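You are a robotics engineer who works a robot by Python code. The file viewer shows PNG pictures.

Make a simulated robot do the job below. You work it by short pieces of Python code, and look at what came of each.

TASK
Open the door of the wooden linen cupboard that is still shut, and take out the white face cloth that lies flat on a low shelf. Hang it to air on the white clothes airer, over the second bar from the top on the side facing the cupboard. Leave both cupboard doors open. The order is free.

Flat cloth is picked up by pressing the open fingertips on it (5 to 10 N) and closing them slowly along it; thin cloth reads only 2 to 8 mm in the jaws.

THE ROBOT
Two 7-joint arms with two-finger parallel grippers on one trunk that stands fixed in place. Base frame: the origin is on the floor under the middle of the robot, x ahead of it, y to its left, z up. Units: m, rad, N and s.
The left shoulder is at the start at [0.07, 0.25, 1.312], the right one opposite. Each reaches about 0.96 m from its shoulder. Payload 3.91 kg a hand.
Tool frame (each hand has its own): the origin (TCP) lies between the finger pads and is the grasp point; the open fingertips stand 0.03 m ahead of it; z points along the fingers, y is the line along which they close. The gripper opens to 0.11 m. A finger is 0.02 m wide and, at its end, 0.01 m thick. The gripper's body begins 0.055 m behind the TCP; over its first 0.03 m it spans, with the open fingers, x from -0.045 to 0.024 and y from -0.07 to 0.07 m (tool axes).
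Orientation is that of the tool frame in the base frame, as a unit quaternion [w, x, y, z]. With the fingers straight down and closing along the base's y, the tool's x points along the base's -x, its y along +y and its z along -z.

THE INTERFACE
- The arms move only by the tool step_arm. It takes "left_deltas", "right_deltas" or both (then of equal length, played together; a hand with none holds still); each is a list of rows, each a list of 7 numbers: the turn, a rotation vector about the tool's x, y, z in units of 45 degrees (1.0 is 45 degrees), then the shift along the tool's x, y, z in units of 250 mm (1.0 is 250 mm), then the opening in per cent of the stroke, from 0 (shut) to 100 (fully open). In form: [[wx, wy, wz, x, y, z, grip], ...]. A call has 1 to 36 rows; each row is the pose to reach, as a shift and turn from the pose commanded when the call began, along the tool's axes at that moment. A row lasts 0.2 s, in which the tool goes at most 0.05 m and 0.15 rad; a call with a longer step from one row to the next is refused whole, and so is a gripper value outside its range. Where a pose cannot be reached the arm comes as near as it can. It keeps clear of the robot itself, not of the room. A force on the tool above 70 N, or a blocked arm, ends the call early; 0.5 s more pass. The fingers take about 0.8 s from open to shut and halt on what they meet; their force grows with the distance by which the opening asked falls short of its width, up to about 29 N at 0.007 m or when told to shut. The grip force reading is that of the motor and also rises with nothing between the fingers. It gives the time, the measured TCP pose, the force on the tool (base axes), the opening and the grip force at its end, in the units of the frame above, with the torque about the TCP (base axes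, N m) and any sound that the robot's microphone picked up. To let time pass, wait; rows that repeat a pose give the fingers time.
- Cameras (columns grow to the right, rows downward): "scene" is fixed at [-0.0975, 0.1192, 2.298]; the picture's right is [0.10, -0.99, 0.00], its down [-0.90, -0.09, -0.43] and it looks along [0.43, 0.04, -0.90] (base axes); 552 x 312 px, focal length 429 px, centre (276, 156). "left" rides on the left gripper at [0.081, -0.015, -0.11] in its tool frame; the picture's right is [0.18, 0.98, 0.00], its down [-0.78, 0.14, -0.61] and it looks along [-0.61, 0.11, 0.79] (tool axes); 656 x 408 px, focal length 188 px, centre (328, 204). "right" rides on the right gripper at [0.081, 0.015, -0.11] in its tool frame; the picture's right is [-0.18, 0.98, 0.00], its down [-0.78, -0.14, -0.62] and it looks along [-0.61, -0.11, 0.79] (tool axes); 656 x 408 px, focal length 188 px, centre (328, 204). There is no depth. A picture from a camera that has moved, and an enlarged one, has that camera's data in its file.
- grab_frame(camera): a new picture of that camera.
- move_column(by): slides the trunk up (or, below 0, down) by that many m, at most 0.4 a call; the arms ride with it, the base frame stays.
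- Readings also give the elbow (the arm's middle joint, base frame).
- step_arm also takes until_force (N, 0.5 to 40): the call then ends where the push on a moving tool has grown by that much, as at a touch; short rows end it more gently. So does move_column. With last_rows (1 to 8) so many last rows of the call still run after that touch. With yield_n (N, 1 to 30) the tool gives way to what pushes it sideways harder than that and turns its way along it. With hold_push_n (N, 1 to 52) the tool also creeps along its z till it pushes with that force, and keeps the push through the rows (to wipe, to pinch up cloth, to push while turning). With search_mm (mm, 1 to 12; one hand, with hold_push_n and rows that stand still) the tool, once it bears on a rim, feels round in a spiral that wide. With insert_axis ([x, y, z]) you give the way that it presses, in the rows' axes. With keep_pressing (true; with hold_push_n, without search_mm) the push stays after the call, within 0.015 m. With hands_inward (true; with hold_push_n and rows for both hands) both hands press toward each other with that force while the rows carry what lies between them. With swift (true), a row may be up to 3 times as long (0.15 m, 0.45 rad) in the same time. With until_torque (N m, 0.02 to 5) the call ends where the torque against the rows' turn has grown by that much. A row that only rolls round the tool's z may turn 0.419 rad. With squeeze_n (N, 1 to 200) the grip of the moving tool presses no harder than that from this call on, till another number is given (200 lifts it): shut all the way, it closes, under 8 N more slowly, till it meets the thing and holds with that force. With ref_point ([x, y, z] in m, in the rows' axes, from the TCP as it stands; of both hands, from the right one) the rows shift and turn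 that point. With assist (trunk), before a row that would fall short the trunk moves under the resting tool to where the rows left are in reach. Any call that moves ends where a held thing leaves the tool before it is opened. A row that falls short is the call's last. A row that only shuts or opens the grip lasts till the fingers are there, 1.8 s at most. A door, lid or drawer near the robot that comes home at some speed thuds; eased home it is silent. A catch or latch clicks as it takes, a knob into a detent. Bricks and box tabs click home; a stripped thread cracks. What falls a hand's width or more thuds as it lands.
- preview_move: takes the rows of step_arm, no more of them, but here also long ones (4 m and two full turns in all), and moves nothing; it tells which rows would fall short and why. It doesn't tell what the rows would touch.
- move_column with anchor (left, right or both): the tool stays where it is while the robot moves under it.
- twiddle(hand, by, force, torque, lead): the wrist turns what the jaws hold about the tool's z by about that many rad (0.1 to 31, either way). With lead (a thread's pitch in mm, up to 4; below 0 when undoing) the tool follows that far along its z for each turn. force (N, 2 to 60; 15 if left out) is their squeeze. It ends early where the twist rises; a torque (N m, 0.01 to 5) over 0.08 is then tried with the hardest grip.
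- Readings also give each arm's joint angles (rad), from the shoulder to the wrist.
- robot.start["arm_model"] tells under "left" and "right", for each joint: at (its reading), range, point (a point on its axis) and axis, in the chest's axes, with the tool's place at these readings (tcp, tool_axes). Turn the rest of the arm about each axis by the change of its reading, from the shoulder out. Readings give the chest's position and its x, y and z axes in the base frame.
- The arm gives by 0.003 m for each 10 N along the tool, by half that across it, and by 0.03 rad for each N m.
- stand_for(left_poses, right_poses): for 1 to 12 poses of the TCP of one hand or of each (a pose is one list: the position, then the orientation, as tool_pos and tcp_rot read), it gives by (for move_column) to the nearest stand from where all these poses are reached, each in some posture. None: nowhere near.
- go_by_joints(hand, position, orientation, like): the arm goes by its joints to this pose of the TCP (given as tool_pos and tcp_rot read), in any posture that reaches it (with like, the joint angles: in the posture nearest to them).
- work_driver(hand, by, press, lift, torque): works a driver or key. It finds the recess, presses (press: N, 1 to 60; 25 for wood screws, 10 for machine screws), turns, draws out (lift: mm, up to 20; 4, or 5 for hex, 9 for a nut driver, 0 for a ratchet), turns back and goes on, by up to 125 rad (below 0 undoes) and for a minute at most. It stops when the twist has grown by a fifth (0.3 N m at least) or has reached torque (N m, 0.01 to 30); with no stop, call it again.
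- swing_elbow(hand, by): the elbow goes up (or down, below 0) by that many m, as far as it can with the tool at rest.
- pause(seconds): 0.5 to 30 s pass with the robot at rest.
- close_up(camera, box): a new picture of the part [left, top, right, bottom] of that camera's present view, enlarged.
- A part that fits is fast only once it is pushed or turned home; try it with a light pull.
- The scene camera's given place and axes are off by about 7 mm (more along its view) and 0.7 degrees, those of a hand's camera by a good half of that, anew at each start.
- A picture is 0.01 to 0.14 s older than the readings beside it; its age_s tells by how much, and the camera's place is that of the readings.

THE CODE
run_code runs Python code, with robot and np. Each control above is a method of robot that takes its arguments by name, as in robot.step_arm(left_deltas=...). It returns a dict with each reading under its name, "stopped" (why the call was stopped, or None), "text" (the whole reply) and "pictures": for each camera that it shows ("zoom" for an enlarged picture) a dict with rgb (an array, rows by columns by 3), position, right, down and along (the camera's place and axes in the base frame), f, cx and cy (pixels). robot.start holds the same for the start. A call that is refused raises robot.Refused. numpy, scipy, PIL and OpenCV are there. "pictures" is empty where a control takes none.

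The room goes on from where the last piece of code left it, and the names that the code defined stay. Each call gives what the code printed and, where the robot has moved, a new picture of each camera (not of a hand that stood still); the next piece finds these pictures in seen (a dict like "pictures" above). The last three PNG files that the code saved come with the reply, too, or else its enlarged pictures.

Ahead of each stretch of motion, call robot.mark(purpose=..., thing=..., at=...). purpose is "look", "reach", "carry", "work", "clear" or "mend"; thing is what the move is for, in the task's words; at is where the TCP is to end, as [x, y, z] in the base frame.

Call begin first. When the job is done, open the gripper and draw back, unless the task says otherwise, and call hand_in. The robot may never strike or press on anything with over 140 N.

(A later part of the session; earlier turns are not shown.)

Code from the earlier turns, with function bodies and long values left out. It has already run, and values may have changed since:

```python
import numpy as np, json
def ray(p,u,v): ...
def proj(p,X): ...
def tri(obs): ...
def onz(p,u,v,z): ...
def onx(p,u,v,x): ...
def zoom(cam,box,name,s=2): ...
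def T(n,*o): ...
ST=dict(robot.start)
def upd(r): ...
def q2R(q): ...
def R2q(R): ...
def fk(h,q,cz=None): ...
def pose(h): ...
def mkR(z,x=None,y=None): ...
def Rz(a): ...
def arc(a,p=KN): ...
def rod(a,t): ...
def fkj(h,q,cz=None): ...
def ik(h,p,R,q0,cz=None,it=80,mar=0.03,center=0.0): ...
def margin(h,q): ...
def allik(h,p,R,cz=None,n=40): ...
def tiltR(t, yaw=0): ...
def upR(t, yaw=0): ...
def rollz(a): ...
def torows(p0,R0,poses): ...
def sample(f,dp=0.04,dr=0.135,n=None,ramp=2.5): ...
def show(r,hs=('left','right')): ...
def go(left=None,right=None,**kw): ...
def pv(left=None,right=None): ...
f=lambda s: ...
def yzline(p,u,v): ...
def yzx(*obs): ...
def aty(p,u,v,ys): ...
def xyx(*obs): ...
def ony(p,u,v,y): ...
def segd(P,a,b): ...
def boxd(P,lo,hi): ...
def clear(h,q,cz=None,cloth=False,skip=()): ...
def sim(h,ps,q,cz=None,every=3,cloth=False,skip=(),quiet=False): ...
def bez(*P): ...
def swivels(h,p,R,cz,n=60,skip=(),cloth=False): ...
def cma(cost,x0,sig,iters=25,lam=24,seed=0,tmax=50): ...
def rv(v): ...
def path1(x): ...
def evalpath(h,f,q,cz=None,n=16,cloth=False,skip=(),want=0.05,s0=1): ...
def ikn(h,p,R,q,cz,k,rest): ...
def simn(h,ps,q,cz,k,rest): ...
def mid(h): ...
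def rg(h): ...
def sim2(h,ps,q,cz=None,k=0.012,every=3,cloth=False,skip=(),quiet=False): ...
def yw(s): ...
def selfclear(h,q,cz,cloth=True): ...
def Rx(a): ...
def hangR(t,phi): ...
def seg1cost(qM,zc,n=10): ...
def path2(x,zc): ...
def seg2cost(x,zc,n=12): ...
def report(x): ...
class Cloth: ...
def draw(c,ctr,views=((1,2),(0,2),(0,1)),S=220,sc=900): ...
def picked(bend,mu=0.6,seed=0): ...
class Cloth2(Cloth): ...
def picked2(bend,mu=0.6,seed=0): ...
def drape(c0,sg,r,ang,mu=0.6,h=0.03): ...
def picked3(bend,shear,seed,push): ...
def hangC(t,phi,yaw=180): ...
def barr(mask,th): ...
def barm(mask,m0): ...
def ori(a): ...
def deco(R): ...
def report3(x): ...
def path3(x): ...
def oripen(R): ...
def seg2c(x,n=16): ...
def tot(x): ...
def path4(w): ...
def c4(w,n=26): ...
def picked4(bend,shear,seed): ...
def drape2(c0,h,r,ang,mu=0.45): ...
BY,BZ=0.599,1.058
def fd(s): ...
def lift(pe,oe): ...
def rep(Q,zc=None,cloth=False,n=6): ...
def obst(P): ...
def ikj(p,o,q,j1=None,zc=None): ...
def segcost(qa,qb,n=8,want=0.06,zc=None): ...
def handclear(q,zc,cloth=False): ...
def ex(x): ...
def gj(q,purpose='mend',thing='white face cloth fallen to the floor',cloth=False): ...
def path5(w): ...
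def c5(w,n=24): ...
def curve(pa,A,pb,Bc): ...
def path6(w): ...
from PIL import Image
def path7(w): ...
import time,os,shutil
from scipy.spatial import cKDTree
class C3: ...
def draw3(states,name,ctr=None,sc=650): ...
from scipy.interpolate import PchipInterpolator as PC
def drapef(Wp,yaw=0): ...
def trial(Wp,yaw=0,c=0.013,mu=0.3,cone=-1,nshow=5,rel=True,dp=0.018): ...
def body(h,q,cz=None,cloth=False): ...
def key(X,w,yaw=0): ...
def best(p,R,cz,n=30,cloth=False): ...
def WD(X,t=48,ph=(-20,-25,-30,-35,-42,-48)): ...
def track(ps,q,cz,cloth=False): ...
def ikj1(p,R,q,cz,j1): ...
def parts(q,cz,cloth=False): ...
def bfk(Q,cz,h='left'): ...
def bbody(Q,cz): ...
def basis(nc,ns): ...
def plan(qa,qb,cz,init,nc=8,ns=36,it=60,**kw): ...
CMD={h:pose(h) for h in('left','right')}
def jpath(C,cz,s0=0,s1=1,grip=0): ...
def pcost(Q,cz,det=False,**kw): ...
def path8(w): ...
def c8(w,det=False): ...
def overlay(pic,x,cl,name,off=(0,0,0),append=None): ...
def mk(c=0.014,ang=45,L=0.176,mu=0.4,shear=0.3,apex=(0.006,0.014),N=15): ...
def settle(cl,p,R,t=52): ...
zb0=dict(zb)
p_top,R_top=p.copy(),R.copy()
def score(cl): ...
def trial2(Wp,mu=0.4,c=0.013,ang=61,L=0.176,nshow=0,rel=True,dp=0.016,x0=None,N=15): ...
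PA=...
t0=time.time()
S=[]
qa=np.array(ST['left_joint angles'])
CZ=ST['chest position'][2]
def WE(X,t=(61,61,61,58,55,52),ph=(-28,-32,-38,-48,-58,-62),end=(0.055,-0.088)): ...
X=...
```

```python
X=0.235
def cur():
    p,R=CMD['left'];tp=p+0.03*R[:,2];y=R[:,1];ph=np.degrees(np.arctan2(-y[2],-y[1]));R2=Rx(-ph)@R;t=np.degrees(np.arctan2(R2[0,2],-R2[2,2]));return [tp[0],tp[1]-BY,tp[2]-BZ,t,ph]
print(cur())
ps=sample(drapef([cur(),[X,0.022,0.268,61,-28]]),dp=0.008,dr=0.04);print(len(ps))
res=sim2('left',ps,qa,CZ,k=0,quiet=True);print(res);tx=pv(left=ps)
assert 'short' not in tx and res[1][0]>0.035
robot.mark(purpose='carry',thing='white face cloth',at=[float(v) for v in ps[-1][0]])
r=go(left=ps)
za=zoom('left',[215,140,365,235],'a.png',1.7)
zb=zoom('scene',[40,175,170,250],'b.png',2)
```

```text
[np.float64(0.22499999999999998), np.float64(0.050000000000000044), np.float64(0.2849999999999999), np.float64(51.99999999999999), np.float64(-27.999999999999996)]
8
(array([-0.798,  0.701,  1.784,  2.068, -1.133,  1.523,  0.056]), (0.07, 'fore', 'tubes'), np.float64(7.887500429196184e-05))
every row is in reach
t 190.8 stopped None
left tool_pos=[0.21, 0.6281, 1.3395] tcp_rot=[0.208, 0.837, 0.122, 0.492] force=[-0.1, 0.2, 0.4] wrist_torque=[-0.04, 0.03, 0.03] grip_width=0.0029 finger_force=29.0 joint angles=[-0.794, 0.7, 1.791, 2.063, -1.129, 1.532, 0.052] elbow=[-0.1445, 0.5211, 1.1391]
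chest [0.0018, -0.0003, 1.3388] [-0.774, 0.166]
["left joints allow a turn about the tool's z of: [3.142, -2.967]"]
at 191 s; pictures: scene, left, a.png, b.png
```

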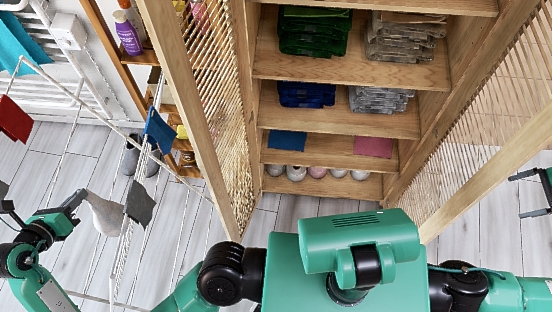

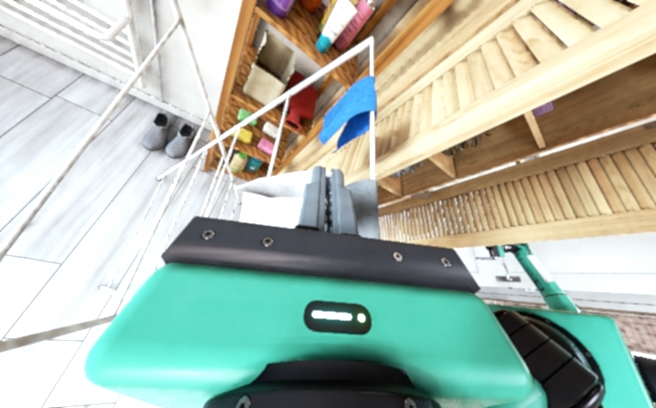

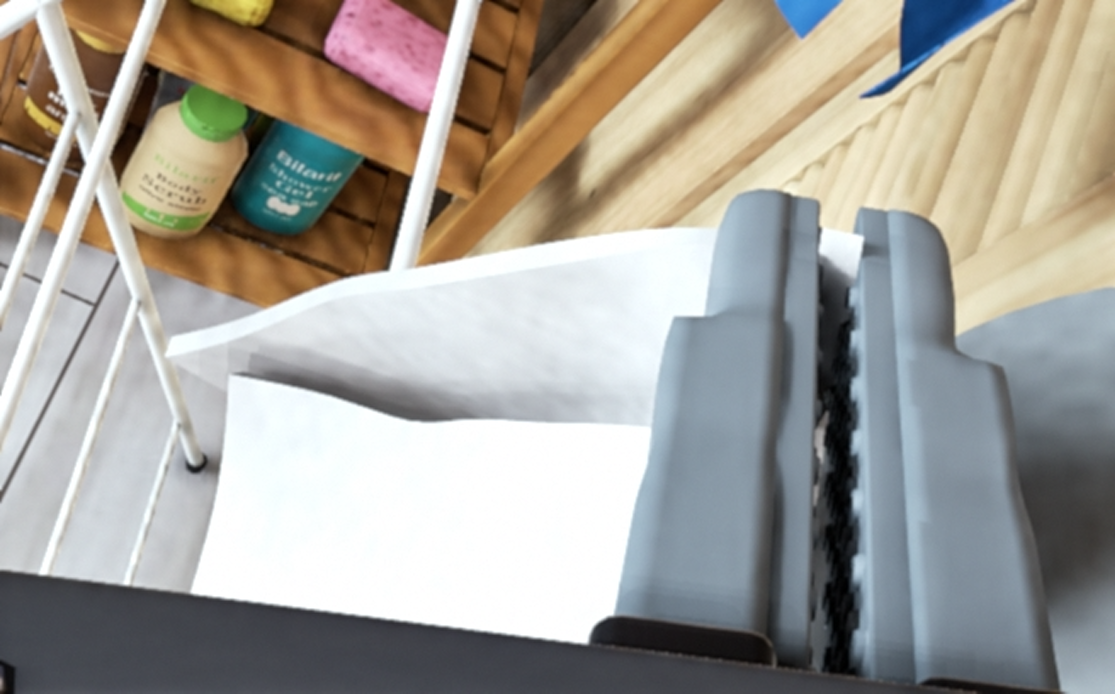

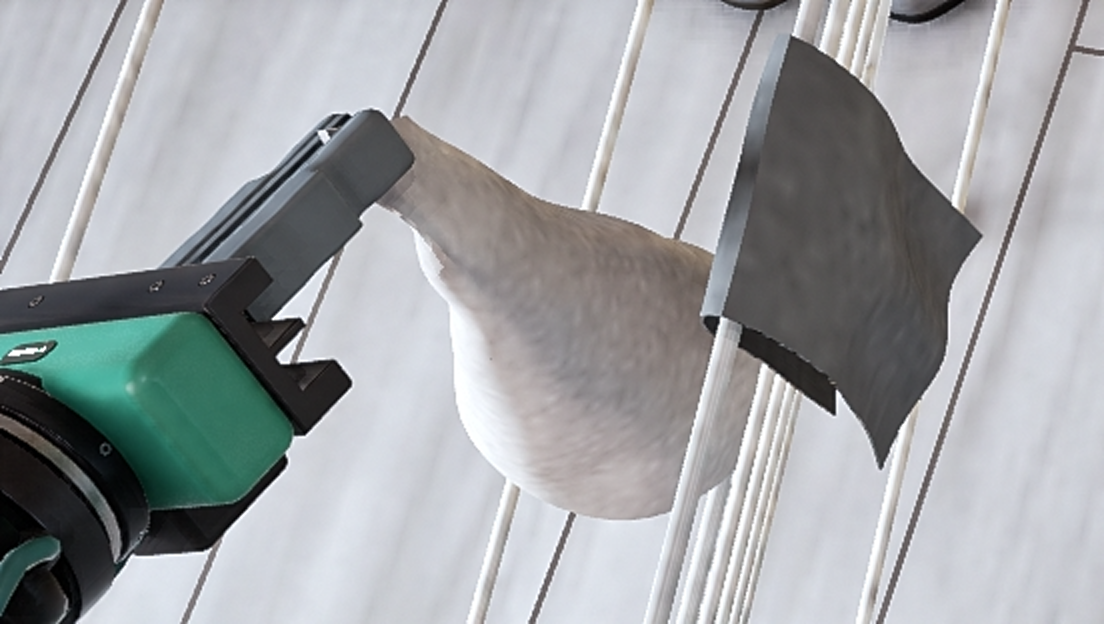

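```python
zb1=dict(zb);zb1['cx']=zb['cx']-15;zb1['cy']=zb['cy']+49;za1=dict(za);p1,R1=pose('left');tip1=p1+0.03*R1[:,2]
print(tip1,onz(zb1,730,475,1.09))
def atd(pic,u,v,P,d):
    o,dr=ray(pic,u,v);b=(P-o)@dr;return o+dr*(b+np.sqrt(max(0,d*d-np.linalg.norm(P-o)**2+b*b)))
ap=p1+R1@[0.009,0,0.021]
print('side corners',atd(za1,167,352,ap,0.17)-tip1,atd(za1,230,375,ap,0.17)-tip1)
def mk2(ang,c,L,mu=0.5,pr=0.014,shear=0.3):
    cl=mk(ang=ang,L=L,c=c,mu=mu,apex=(0.009,0.021),shear=shear);cl.pin=np.where(cl.uv.sum(1)<pr)[0];return cl
out=[]
for pr in(0.014,):
  for c in(0.013,0.016):
    for ang in(65,75,85,95):
        cl=mk2(ang,c,0.18,pr=pr);settle(cl,p_top,R_top);e=score(cl);cl.run(p1,R1,0.8,drag=5);cl.run(p1,R1,0.8,drag=5);x=cl.x
        e2=np.r_[proj(zb1,x[-1])-[730,475],proj(za1,x[14])-[167,352],proj(za1,x[210])-[230,375]]
        out.append((np.linalg.norm(np.r_[e*[1,1,1,1,.4,.4,.4,.4],e2*[1,1,.4,.4,.4,.4]]),pr,c,ang,cl));print(pr,c,ang,e.round(),e2.round(),round(out[-1][0]),(x[-1]-tip1).round(3))
out.sort(key=lambda a:a[0])
Image.fromarray(np.vstack([np.hstack([np.array(overlay(za1,o[4].x,o[4],None).resize((640,400))),np.array(overlay(zb1,o[4].x,o[4],None).resize((708,400)))]) for o in out[:2]])).save('a.png');print([o[:4] for o in out[:2]])
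```

```text
[0.236 0.621 1.327] [0.208 0.58  1.09 ]
side corners [ 0.029  0.049 -0.15 ] [ 0.029  0.037 -0.153]
0.014 0.013 65 [   0.  -41.  -28.  -50. -103.  -38. -174.  -72.] [   6.  -38. -152.   44. -184.   55.] 155 [-0.013 -0.037 -0.242]
0.014 0.013 75 [ -51.   -3.  -37.  -38.  -17.  -24.  -70. -141.] [ -30.   17.  -67.   75. -154.  -34.] 128 [-0.034 -0.03  -0.241]
0.014 0.013 85 [-91.   2. -49. -36.   9. 104. 133. -86.] [-79.  47.   0. 160.  55. -52.] 177 [-0.047 -0.017 -0.24 ]
0.014 0.013 95 [-121.    3.  -62.  -35.   43.   83.  191.  -63.] [-117.   57.   29.  158.  160.  -26.] 230 [-0.052 -0.005 -0.238]
0.014 0.016 65 [   6.  -36.  -26.  -48.  -93.  -63. -157.  -58.] [  14.  -38. -141.   37. -228.   85.] 159 [-0.014 -0.04  -0.242]
0.014 0.016 75 [ -50.   10.  -42.  -28.   -2.  -55.  -47. -123.] [ -25.   25.  -57.  -16. -118.  -16.] 111 [-0.037 -0.033 -0.24 ]
0.014 0.016 85 [ -95.   23.  -54.  -15.   58.  -21.   52. -141.] [-79.  67.  32.  -1. -14. -72.] 169 [-0.054 -0.019 -0.239]
0.014 0.016 95 [-135.   23.  -70.  -15.  124.  -21.  143. -133.] [-122.   78.   87.   38.   89.  -84.] 239 [-0.06  -0.006 -0.237]
[(np.float64(111.47411684423973), 0.014, 0.016, 75), (np.float64(127.87284824661108), 0.014, 0.013, 75)]
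at 191 s; pictures: a.png
```

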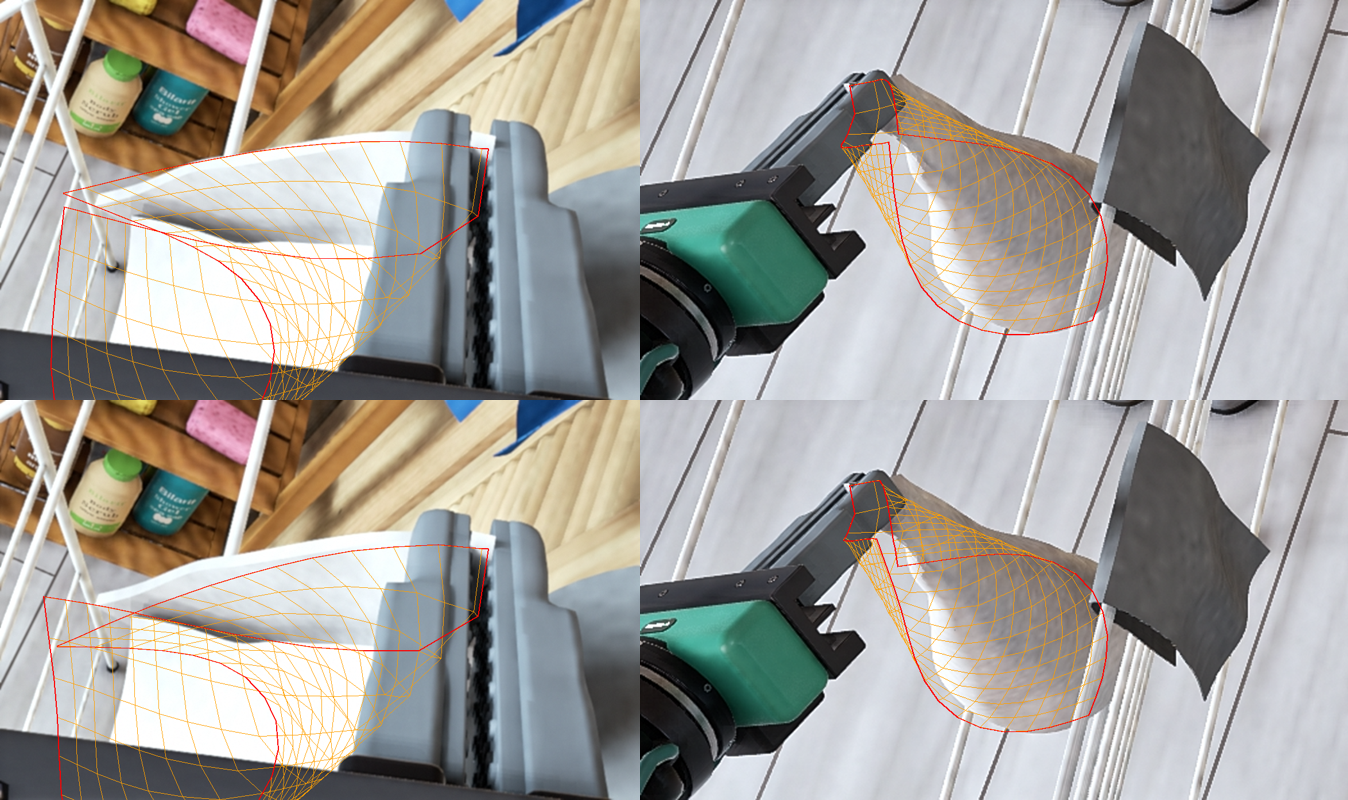

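```python
def trial3(Wp,mu=0.4,c=0.016,ang=73,L=0.18,nshow=0,rel=True,dp=0.014):
    ps=sample(drapef(Wp,0),dp=dp,dr=0.07);cl=mk2(ang,c,L,mu);S=[]
    p,R,_=ps[0];settle(cl,p+[0,0,0.02],R,t=61);cl.run(p,R,0.3,drag=6)
    idx=set(np.linspace(0,len(ps)-1,nshow+1).astype(int)[1:])
    for i,(p,R,g) in enumerate(ps):
        cl.run(p,R,0.2)
        if i in idx:S.append((cl.x.copy(),cl.T))
    cl.run(p,R,0.3);sh=cl.share()
    if rel:cl.held=False;cl.run(p,R,1.2);S.append((cl.x.copy(),cl.T))
    return cl,S,(round(sh,2),round(cl.share(),2),float(np.ptp(cl.x[:,0]).round(3)))
def WF(t1):return [[X,0.022,0.268,61,-28],[X,0.02,0.225,t1,-28],[X,0.05,0.165,t1,-30],[X,0.07,0.095,t1-3,-34],[X,0.08,0.025,58,-38],[X,0.075,-0.04,50,-42],[X,0.05,-0.092,47,-46]]
for n,(t1,mu) in enumerate(((61,0.6),(70,0.6),(70,0.25))):
    cl,S,o=trial3(WF(t1),mu=mu,nshow=6);print(t1,mu,o);draw3(S,'abc'[n]+'.png',ctr=[X,BY,BZ+0.02],sc=600)
```

```text
61 0.6 (0.51, 0.47, 0.253)
70 0.6 (0.51, 0.47, 0.253)
70 0.25 (0.51, 0.47, 0.253)
at 191 s; pictures: a.png, b.png, c.png
```

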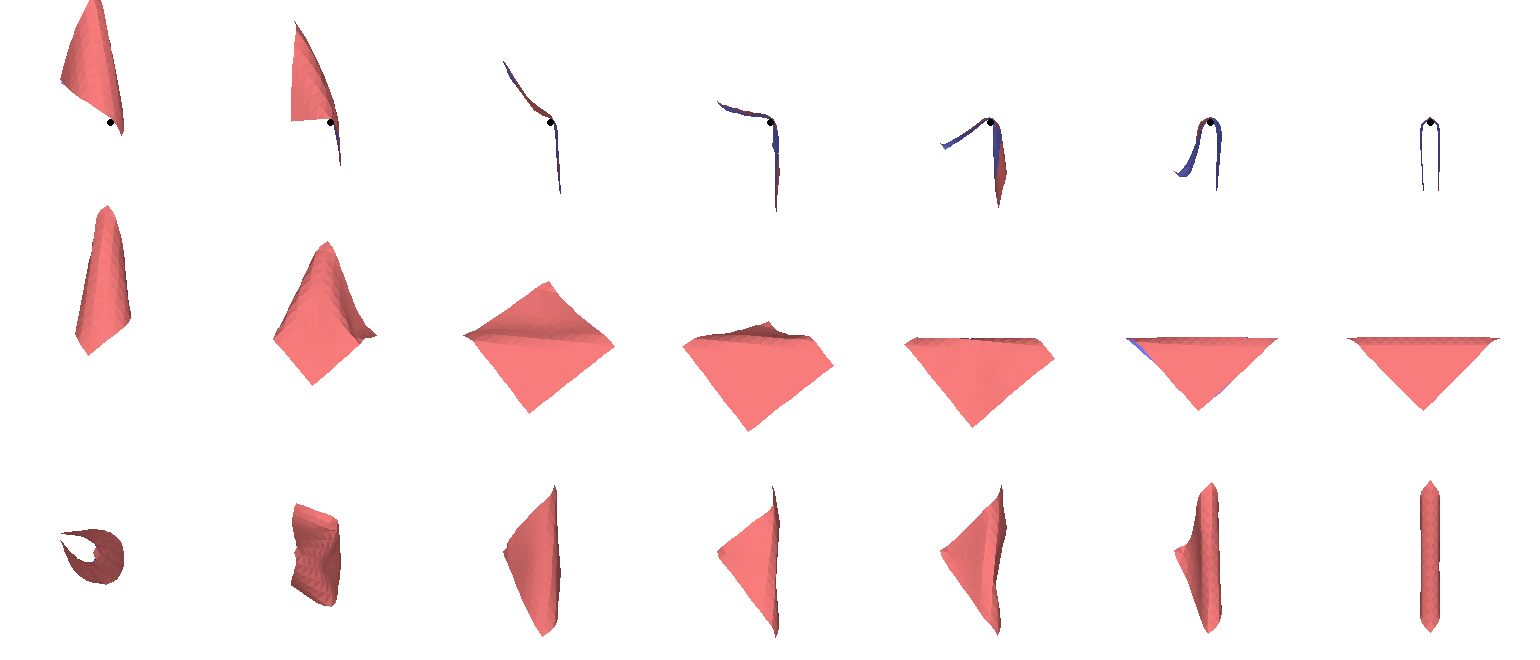

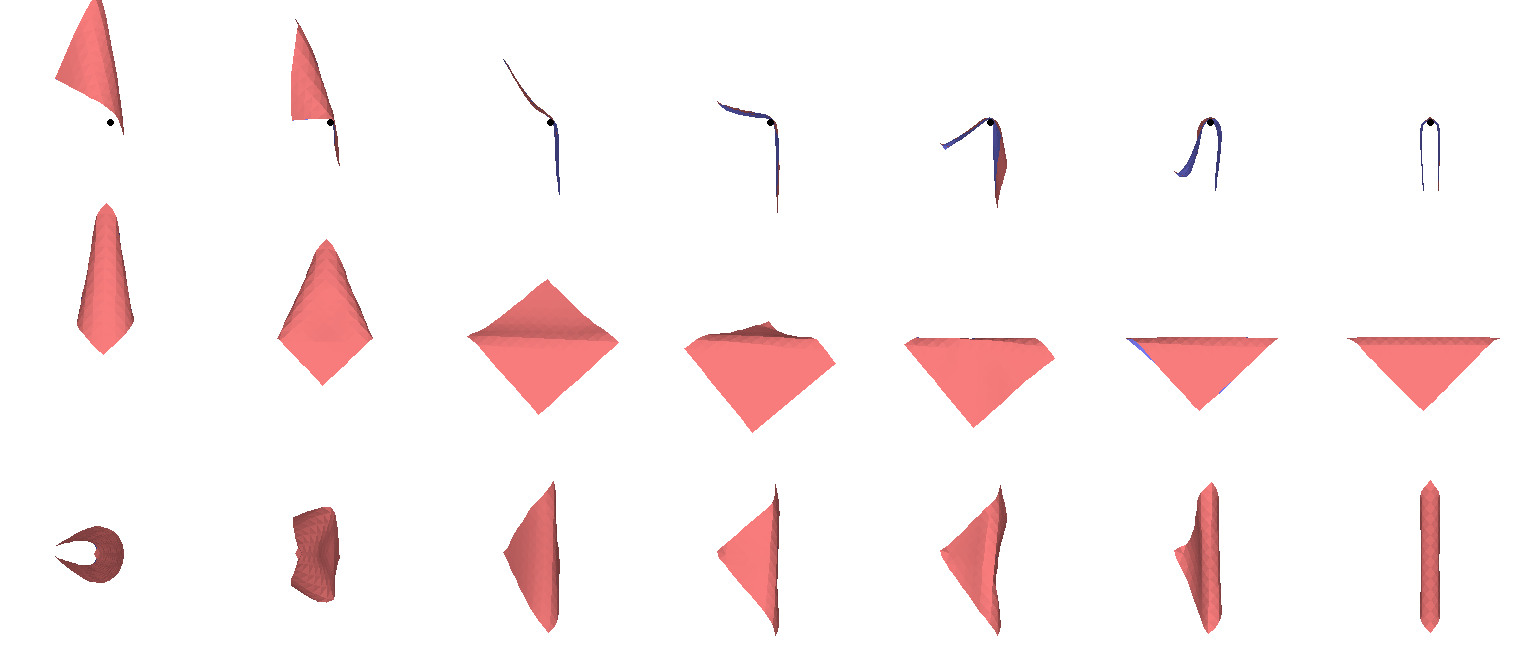

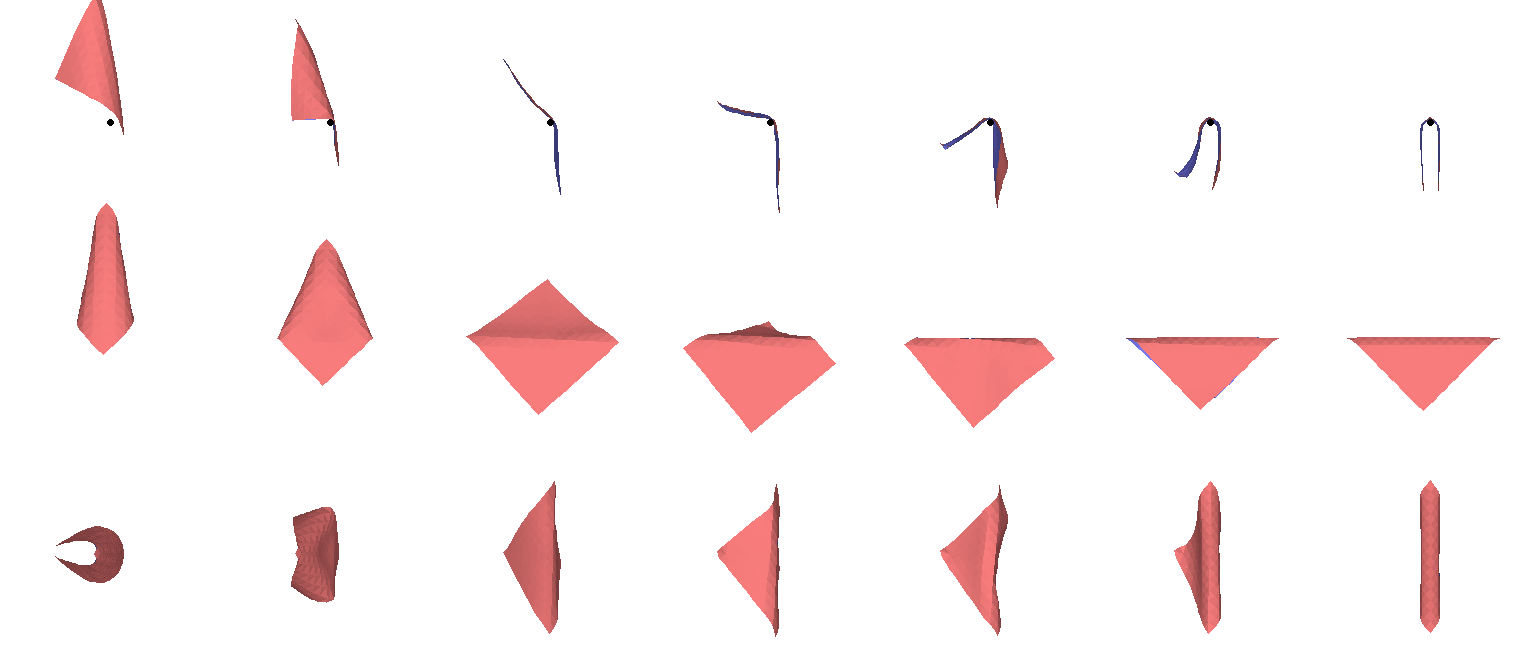

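```python
qa=np.array(ST['left_joint angles'])
ps=sample(drapef([cur()]+WF(68)[1:4]),dp=0.012,dr=0.06);print(len(ps))
Q,w,me,mg=track(ps,qa,CZ);pp=[parts(q,CZ) for q in Q];print(w,{str(k):round(float(min(p[k] for p in pp)),3) for k in('upper','fore','wrist','hand','body','cam')},Q[-1].round(2))
tx=pv(left=ps)
assert 'short' not in tx and w[0]>0.035
robot.mark(purpose='carry',thing='white face cloth',at=[float(v) for v in ps[-1][0]])
r=go(left=ps)
za=zoom('left',[170,60,470,250],'a.png',1.7)
zb=zoom('scene',[55,170,185,255],'b.png',2)
```

```text
19
(0.043, 'fore', 'tubes') {'upper': 0.1, 'fore': 0.043, 'wrist': 0.09, 'hand': 0.087, 'body': 0.049, 'cam': 0.144} [-0.64  0.46  1.47  1.89 -1.25  1.47 -0.31]
every row is in reach
t 196.8 stopped None
left tool_pos=[0.2091, 0.6757, 1.1645] tcp_rot=[0.245, 0.808, 0.156, 0.513] force=[-0.6, 0.1, -0.4] wrist_torque=[0.05, 0.02, 0.02] grip_width=0.0029 finger_force=29.3 joint angles=[-0.637, 0.456, 1.475, 1.887, -1.243, 1.475, -0.319] elbow=[-0.1389, 0.4474, 1.055]
chest [0.0018, -0.0004, 1.3388] [-0.774, 0.166]
["left joints allow a turn about the tool's z of: [2.618, -3.491]"]
at 197 s; pictures: scene, left, a.png, b.png
```

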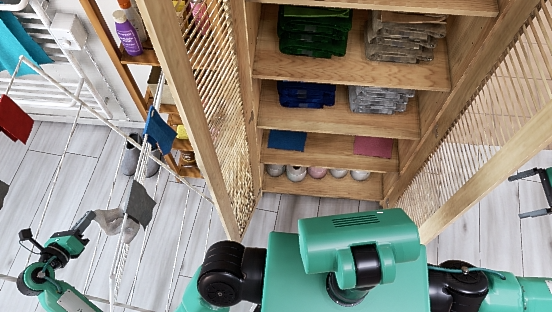

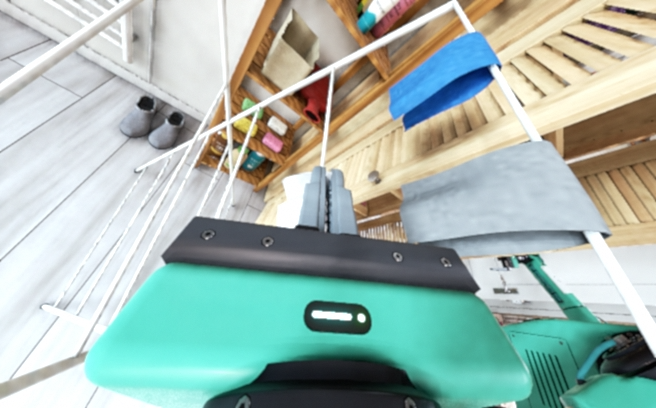

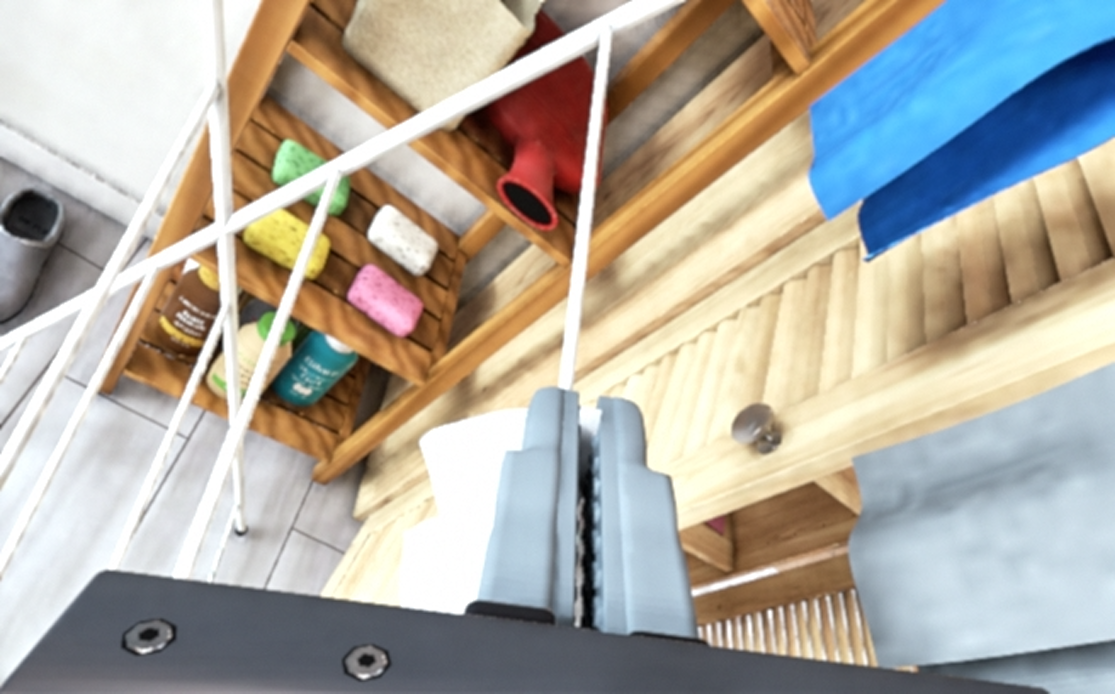

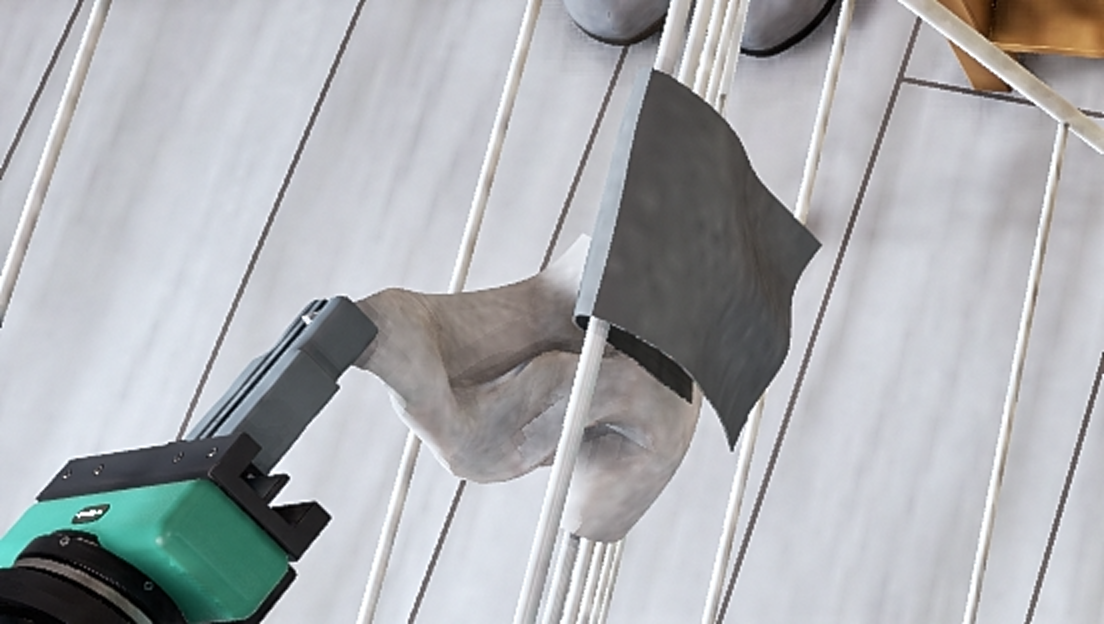

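```python
za=zoom('left',[260,155,350,235],'a.png',1.7)
zb=zoom('scene',[88,195,148,248],'b.png',2)
print([proj(za,[x,BY,BZ]) for x in(0.2,0.25,0.3,0.35)])
zq=dict(zb);k=zb['f']/3570;zq['cx']=zb['cx']-15*k;zq['cy']=zb['cy']+49*k
print([proj(zq,[x,BY,BZ]) for x in(0.15,0.2,0.25,0.3)])
```

```text
[array([646.312, 831.806]), array([677.875, 533.654]), array([704.58 , 281.394]), array([727.468,  65.187])]
[array([559.063, 691.71 ]), array([610.018, 494.662]), array([659.282, 304.153]), array([706.938, 119.864])]
at 197 s; pictures: a.png, b.png
```

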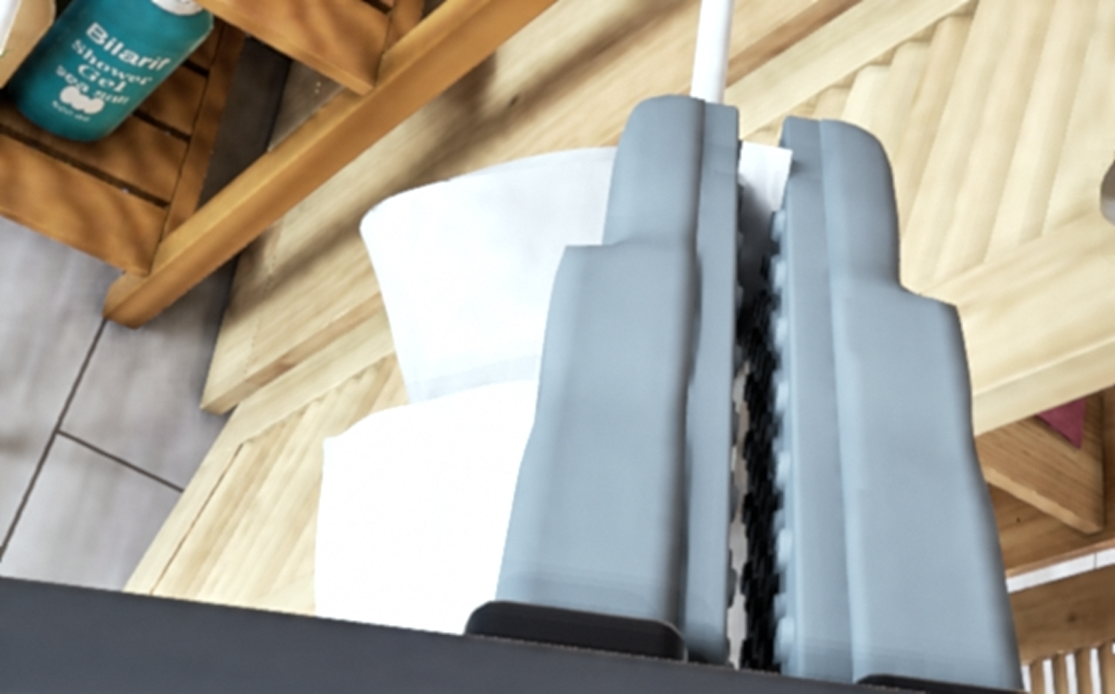

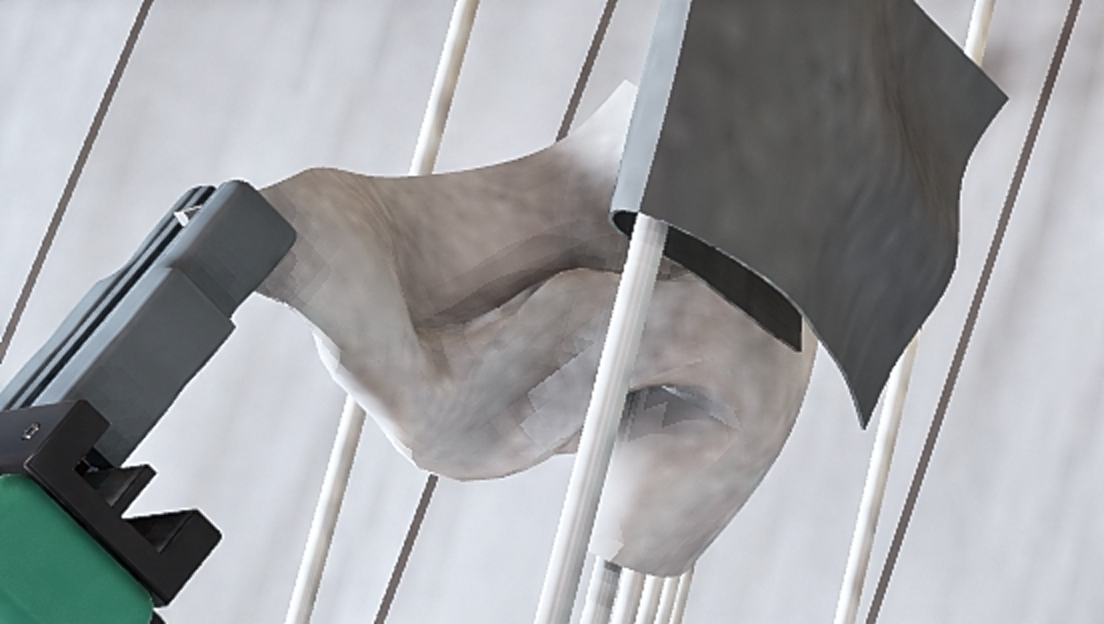

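```python
def run(s,p,R,T,drag=2.0):
    n=int(T/s.dt);a=s.x[s.pin].copy();b=np.array(p)+s.loc[s.pin]@R.T;m=s.m[:,None];x,v=s.x,s.v;dt=s.dt;N2=len(x);mus=getattr(s,'mus',0.5);h2=s.h**2
    for k in range(n):
        if k%25==0:
            P=s.S@x;pr=cKDTree(P).query_pairs(0.011,output_type='ndarray');pr=pr[np.linalg.norm(s.suv[pr[:,0]]-s.suv[pr[:,1]],axis=1)>0.016];G=None
            if len(pr):G=s.S[pr[:,1]]-s.S[pr[:,0]];Gt=G.T.tocsr()
            mid=(x[s.E[:,0],1:]+x[s.E[:,1],1:])/2;ne=np.where(np.linalg.norm(mid-s.bar,axis=1)<0.008+0.8*s.h)[0];e0,e1=s.E[ne,0],s.E[ne,1];ee=np.r_[e0,e1]
        d=s.D@x;l=np.sqrt((d*d).sum(1));u=d/l[:,None];dv=((s.D@v)*u).sum(1)
        F=-(s.Dt@(u*(s.k*(l-s.l0+6e-5*dv))[:,None]))-s.Q@(x+0.006*v)
        if G is not None:
            g=G@x;gl=np.sqrt((g*g).sum(1))+1e-9;g=g/gl[:,None];fs=np.maximum(0,0.008-gl)*6;gv=G@v;gv-=g*(gv*g).sum(1)[:,None];gs=np.sqrt((gv*gv).sum(1))+1e-9
            F+=Gt@(g*fs[:,None]-gv*np.minimum(mus*fs/gs,0.06)[:,None])
        if len(ne):
            A=x[e0,1:]-s.bar;Bv=x[e1,1:]-x[e0,1:];t=np.clip(-(A*Bv).sum(1)/((Bv*Bv).sum(1)+1e-12),0,1);q=A+t[:,None]*Bv;ql=np.sqrt((q*q).sum(1))+1e-9
            fn=np.maximum(0,s.rb-ql)*60;nn=np.zeros((len(t),3));nn[:,1:]=q/ql[:,None];t=t[:,None];vn=((v[e0]*(1-t)+v[e1]*t)*nn).sum(1)
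            f=nn*(fn*(1-np.clip(vn*5,-1,1)))[:,None];np.add.at(F,ee,np.vstack([f*(1-t),f*t]))
        v+=dt*(F/m-drag*v);v[:,2]-=9.81*dt
        if len(ne):
            on=fn>0
            if on.any():
                a0,a1,tt,n1=e0[on],e1[on],t[on],nn[on];aa=np.r_[a0,a1];cnt=np.bincount(aa,np.r_[1-tt[:,0],tt[:,0]],N2)
                vv=v[a0]*(1-tt)+v[a1]*tt;vv-=n1*(vv*n1).sum(1)[:,None];vl=np.sqrt((vv*vv).sum(1))+1e-12
                wi=(1-tt[:,0])*cnt[a0]/s.m[a0]+tt[:,0]*cnt[a1]/s.m[a1];j=-vv*np.minimum(1/wi,s.mu*fn[on]*dt/vl)[:,None]
                np.add.at(v,aa,np.vstack([j*(1-tt)/m[a0],j*tt/m[a1]]))
        x+=dt*v
        if s.held:x[s.pin]=a+(b-a)*(k+1)/n;v[s.pin]=(b-a)/T
    s.p,s.R=np.array(p),R
C3.run=run
import copy
ps_low=ps;zq2=dict(zq);za2=dict(za)
base=mk2(73,0.016,0.18);base.loc=base.loc+[-0.004,0,0.003];settle(base,p1,R1,t=61)
S=[];ST2={};t0=time.time();ims=[]
for mu in(0.4,0.8,1.4):
    cl=copy.deepcopy(base);cl.mu=mu
    for p,R,g in ps_low:cl.run(p,R,0.2)
    cl.run(p,R,0.5);ST2[mu]=cl;S.append((cl.x.copy(),cl.T));print(mu,cl.share(),np.ptp(cl.x[:,0]),time.time()-t0);ims.append(np.array(overlay(zq2,cl.x,cl,None).resize((552,312))))
draw3(S,'a.png',ctr=[X,BY,BZ+0.02],sc=700);Image.fromarray(np.hstack(ims)).save('b.png')
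```

```text
0.4 0.4794683594524897 0.22865840295218354 9.147263526916504
0.8 0.6697083911922237 0.13401721064535635 18.729947090148926
1.4 0.7004562586788335 0.11541046305597608 30.46419072151184
at 197 s; pictures: a.png, b.png
```

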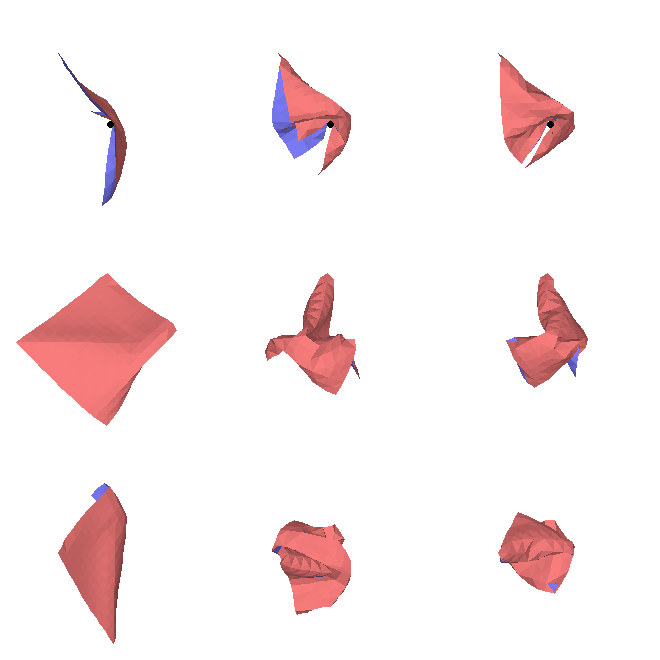

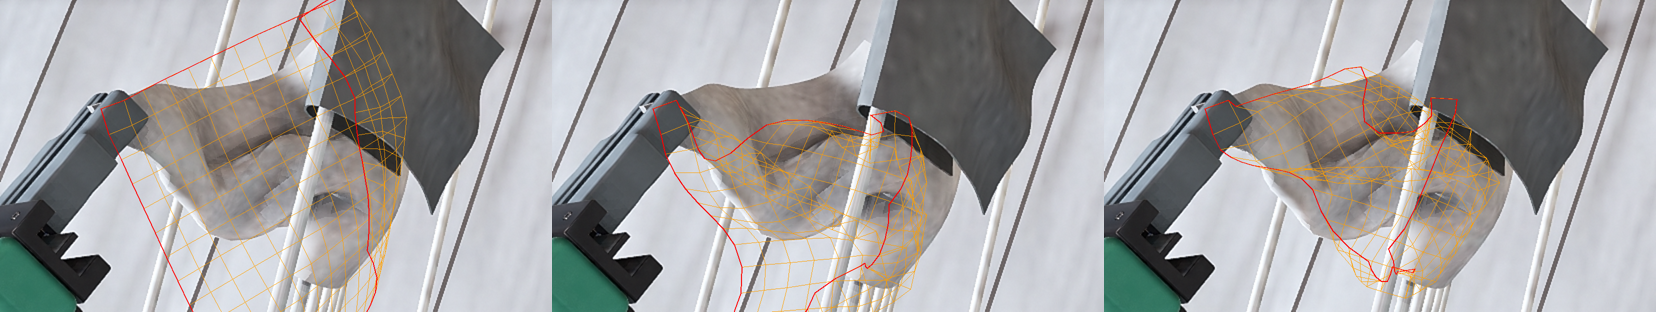

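```python
import multiprocessing as mp
cl=copy.deepcopy(base);cl.mu=1.0
for p,R,g in ps_low:cl.run(p,R,0.2)
cl.run(p,R,0.5);ST2[1.0]=cl
W0=cur()
def job(a):
    W,mu,rel,dp=a;cl=copy.deepcopy(ST2[mu]);S=[]
    ps=sample(drapef([W0]+W,0),dp=dp,dr=0.1);idx=set(np.linspace(0,len(ps)-1,7).astype(int)[1:])
    for i,(p,R,g) in enumerate(ps):
        cl.run(p,R,0.2)
        if i in idx:S.append((cl.x.copy(),cl.T))
    cl.run(p,R,0.3);sh=cl.share()
    if rel:cl.held=False;cl.run(p,R,1.0);S.append((cl.x.copy(),cl.T))
    return S,(len(ps),round(sh,2),round(cl.share(),2),float(np.ptp(cl.x[:,0]).round(3)),round(float((cl.x[:,2]@cl.m)/cl.m.sum()-BZ),3))
def par(fn,args):
    ctx=mp.get_context('fork');out=[None]*len(args)
    for i0 in range(0,len(args),2):
        pr=[]
        for i in range(i0,min(i0+2,len(args))):
            a,b=ctx.Pipe();P=ctx.Process(target=lambda i=i,b=b:b.send(fn(args[i])));P.start();pr.append((i,a,P))
        for i,a,P in pr:out[i]=a.recv();P.join()
    return out
def sheet(res,name):
    ims=[]
    for S,o in res:
        draw3(S,'t.png',ctr=[X,BY,BZ+0.03],sc=520);ims.append(np.array(Image.open('t.png'))[:440]);print(o)
    os.remove('t.png');w=max(i.shape[1] for i in ims);Image.fromarray(np.vstack([np.pad(i,((0,4),(0,w-i.shape[1]),(0,0))) for i in ims])).save(name)
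END=[[X,0.07,0.06,62,-36],[X,0.08,0.0,56,-38],[X,0.072,-0.05,50,-42],[X,0.05,-0.092,47,-46]]
Wsweep=[[X,0.03,0.19,66,-30],[X+0.07,0.025,0.165,66,-30],[X-0.06,0.025,0.14,66,-30],[X+0.05,0.03,0.12,66,-30],[X,0.04,0.10,66,-32]]+END
Wdrop=[[X,0.02,0.17,62,-32],[X,-0.03,0.14,55,-45],[X,-0.02,0.05,50,-50],[X,0.03,0.03,50,-48],[X,0.07,-0.02,48,-45],[X,0.05,-0.092,47,-46]]
t0=time.time();res=par(job,[(Wsweep,1.0,True,0.022),(Wdrop,1.0,True,0.02)]);sheet(res,'a.png');print(time.time()-t0)
```

```text
(34, 1.0, 1.0, 0.123, -3.0)
(25, 0.44, 0.37, 0.155, -0.028)
24.583677053451538
at 197 s; pictures: a.png
```

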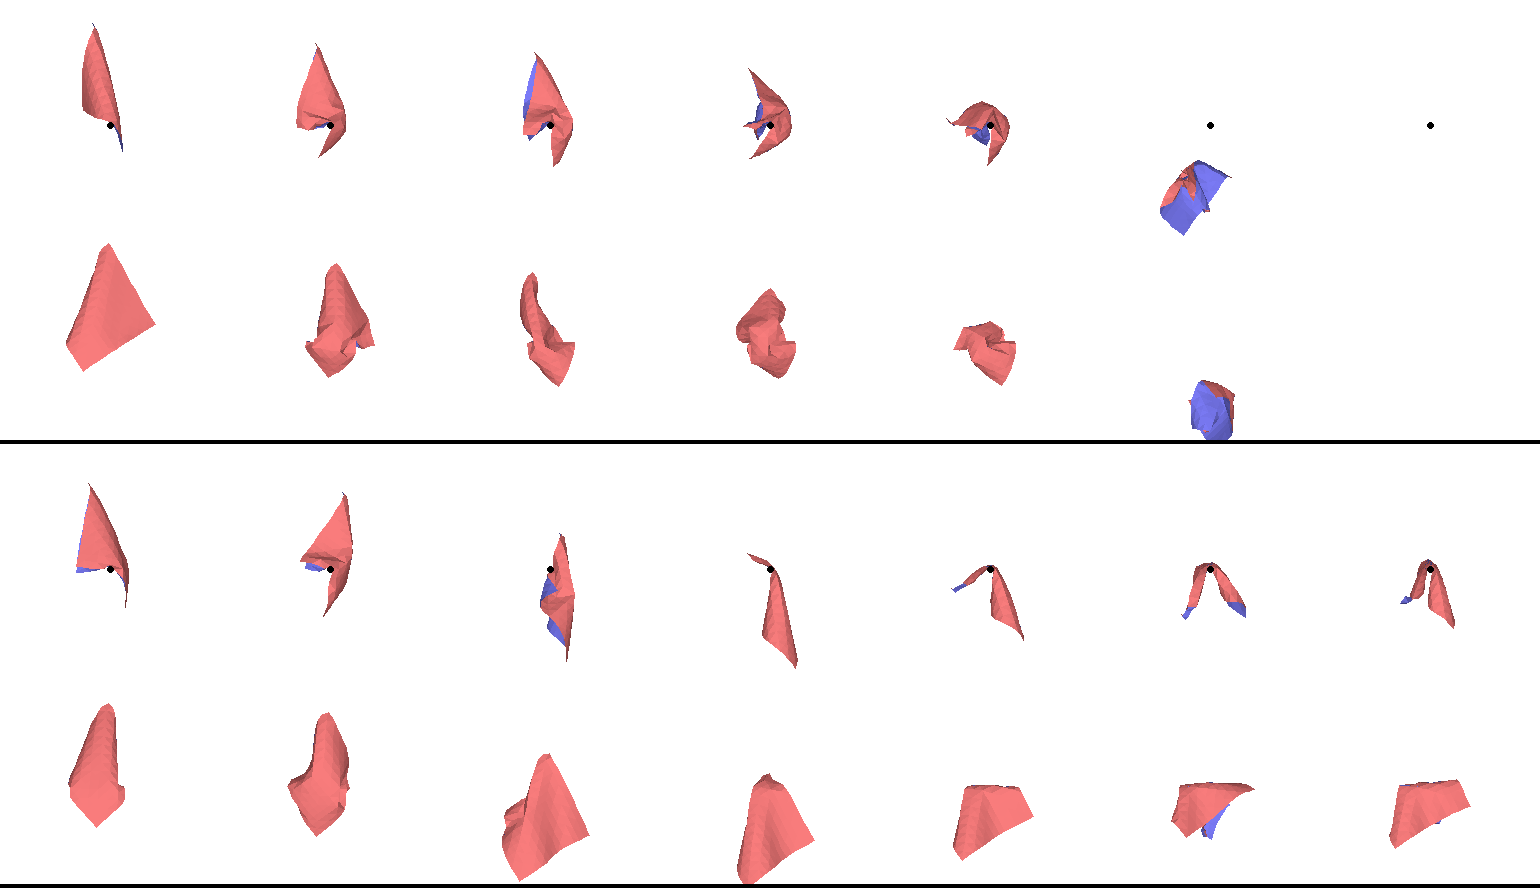

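```python
def drapef2(Wp):
    Wp=np.array([list(w)+[0]*(6-len(w)) for w in Wp],float);d=np.r_[0,np.cumsum(np.linalg.norm(np.diff(Wp[:,:3],axis=0),axis=1)+0.001*np.abs(np.diff(Wp[:,3:],axis=0)).sum(1)+1e-6)];F=PC(d/d[-1],Wp)
    def f(s):
        w=F(s);R=Rz(w[5])@hangC(w[3],w[4],0);return np.array([w[0],BY+w[1],BZ+w[2]])-0.03*R[:,2],R,0
    return f
def job2(a):
    W,mu,cone,rel=a;cl=mk2(73,0.016,0.18,mu);cl.loc=cl.loc+[-0.004,0,0.003];S=[]
    ps=sample(drapef2(W),dp=0.014,dr=0.1);p,R,_=ps[0];o=np.array([0,-0.1,0]);loc=cl.loc
    cl.loc=np.c_[0.004-cl.uv[:,0],0*cl.uv[:,0],0.012+cl.uv[:,1]];cl.init(p+o,hangC(45,0,0),cone);cl.loc=loc;cl.run(p+o,hangC(73,0,0),0.4,drag=8);cl.run(p+o,R,0.6,drag=8);cl.run(p,R,0.7,drag=8)
    idx=set(np.linspace(0,len(ps)-1,6).astype(int))
    for i,(p,R,g) in enumerate(ps):
        cl.run(p,R,0.2)
        if i in idx:S.append((cl.x.copy(),cl.T))
    cl.run(p,R,0.3);sh=cl.share()
    if rel:cl.held=False;cl.run(p,R,1.0);S.append((cl.x.copy(),cl.T))
    return S,(len(ps),round(sh,2),round(cl.share(),2),float(np.ptp(cl.x[:,0]).round(3)),round(float((cl.x[:,2]@cl.m)/cl.m.sum()-BZ),3))
def WG(t,yaw=0,ph=-55):return [[X,-0.012,0.025,t,ph,yaw],[X,0.02,0.018,t,ph,yaw],[X,0.055,-0.015,t,ph,yaw],[X,0.06,-0.06,t,ph,yaw],[X,0.05,-0.098,t,ph,yaw]]
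t0=time.time();res=par(job2,[(WG(73),1.1,-1,True),(WG(73),1.1,1,True),(WG(45),1.1,-1,True),(WG(35,-30,-45),1.1,-1,True)]);sheet(res,'a.png');print(time.time()-t0)
```

```text
(15, 0.53, 0.53, 0.253, -0.031)
(15, 0.53, 0.53, 0.253, -0.031)
(15, 0.49, 0.49, 0.165, -0.023)
(15, 0.47, 0.46, 0.127, -0.025)
33.28007531166077
at 197 s; pictures: a.png
```

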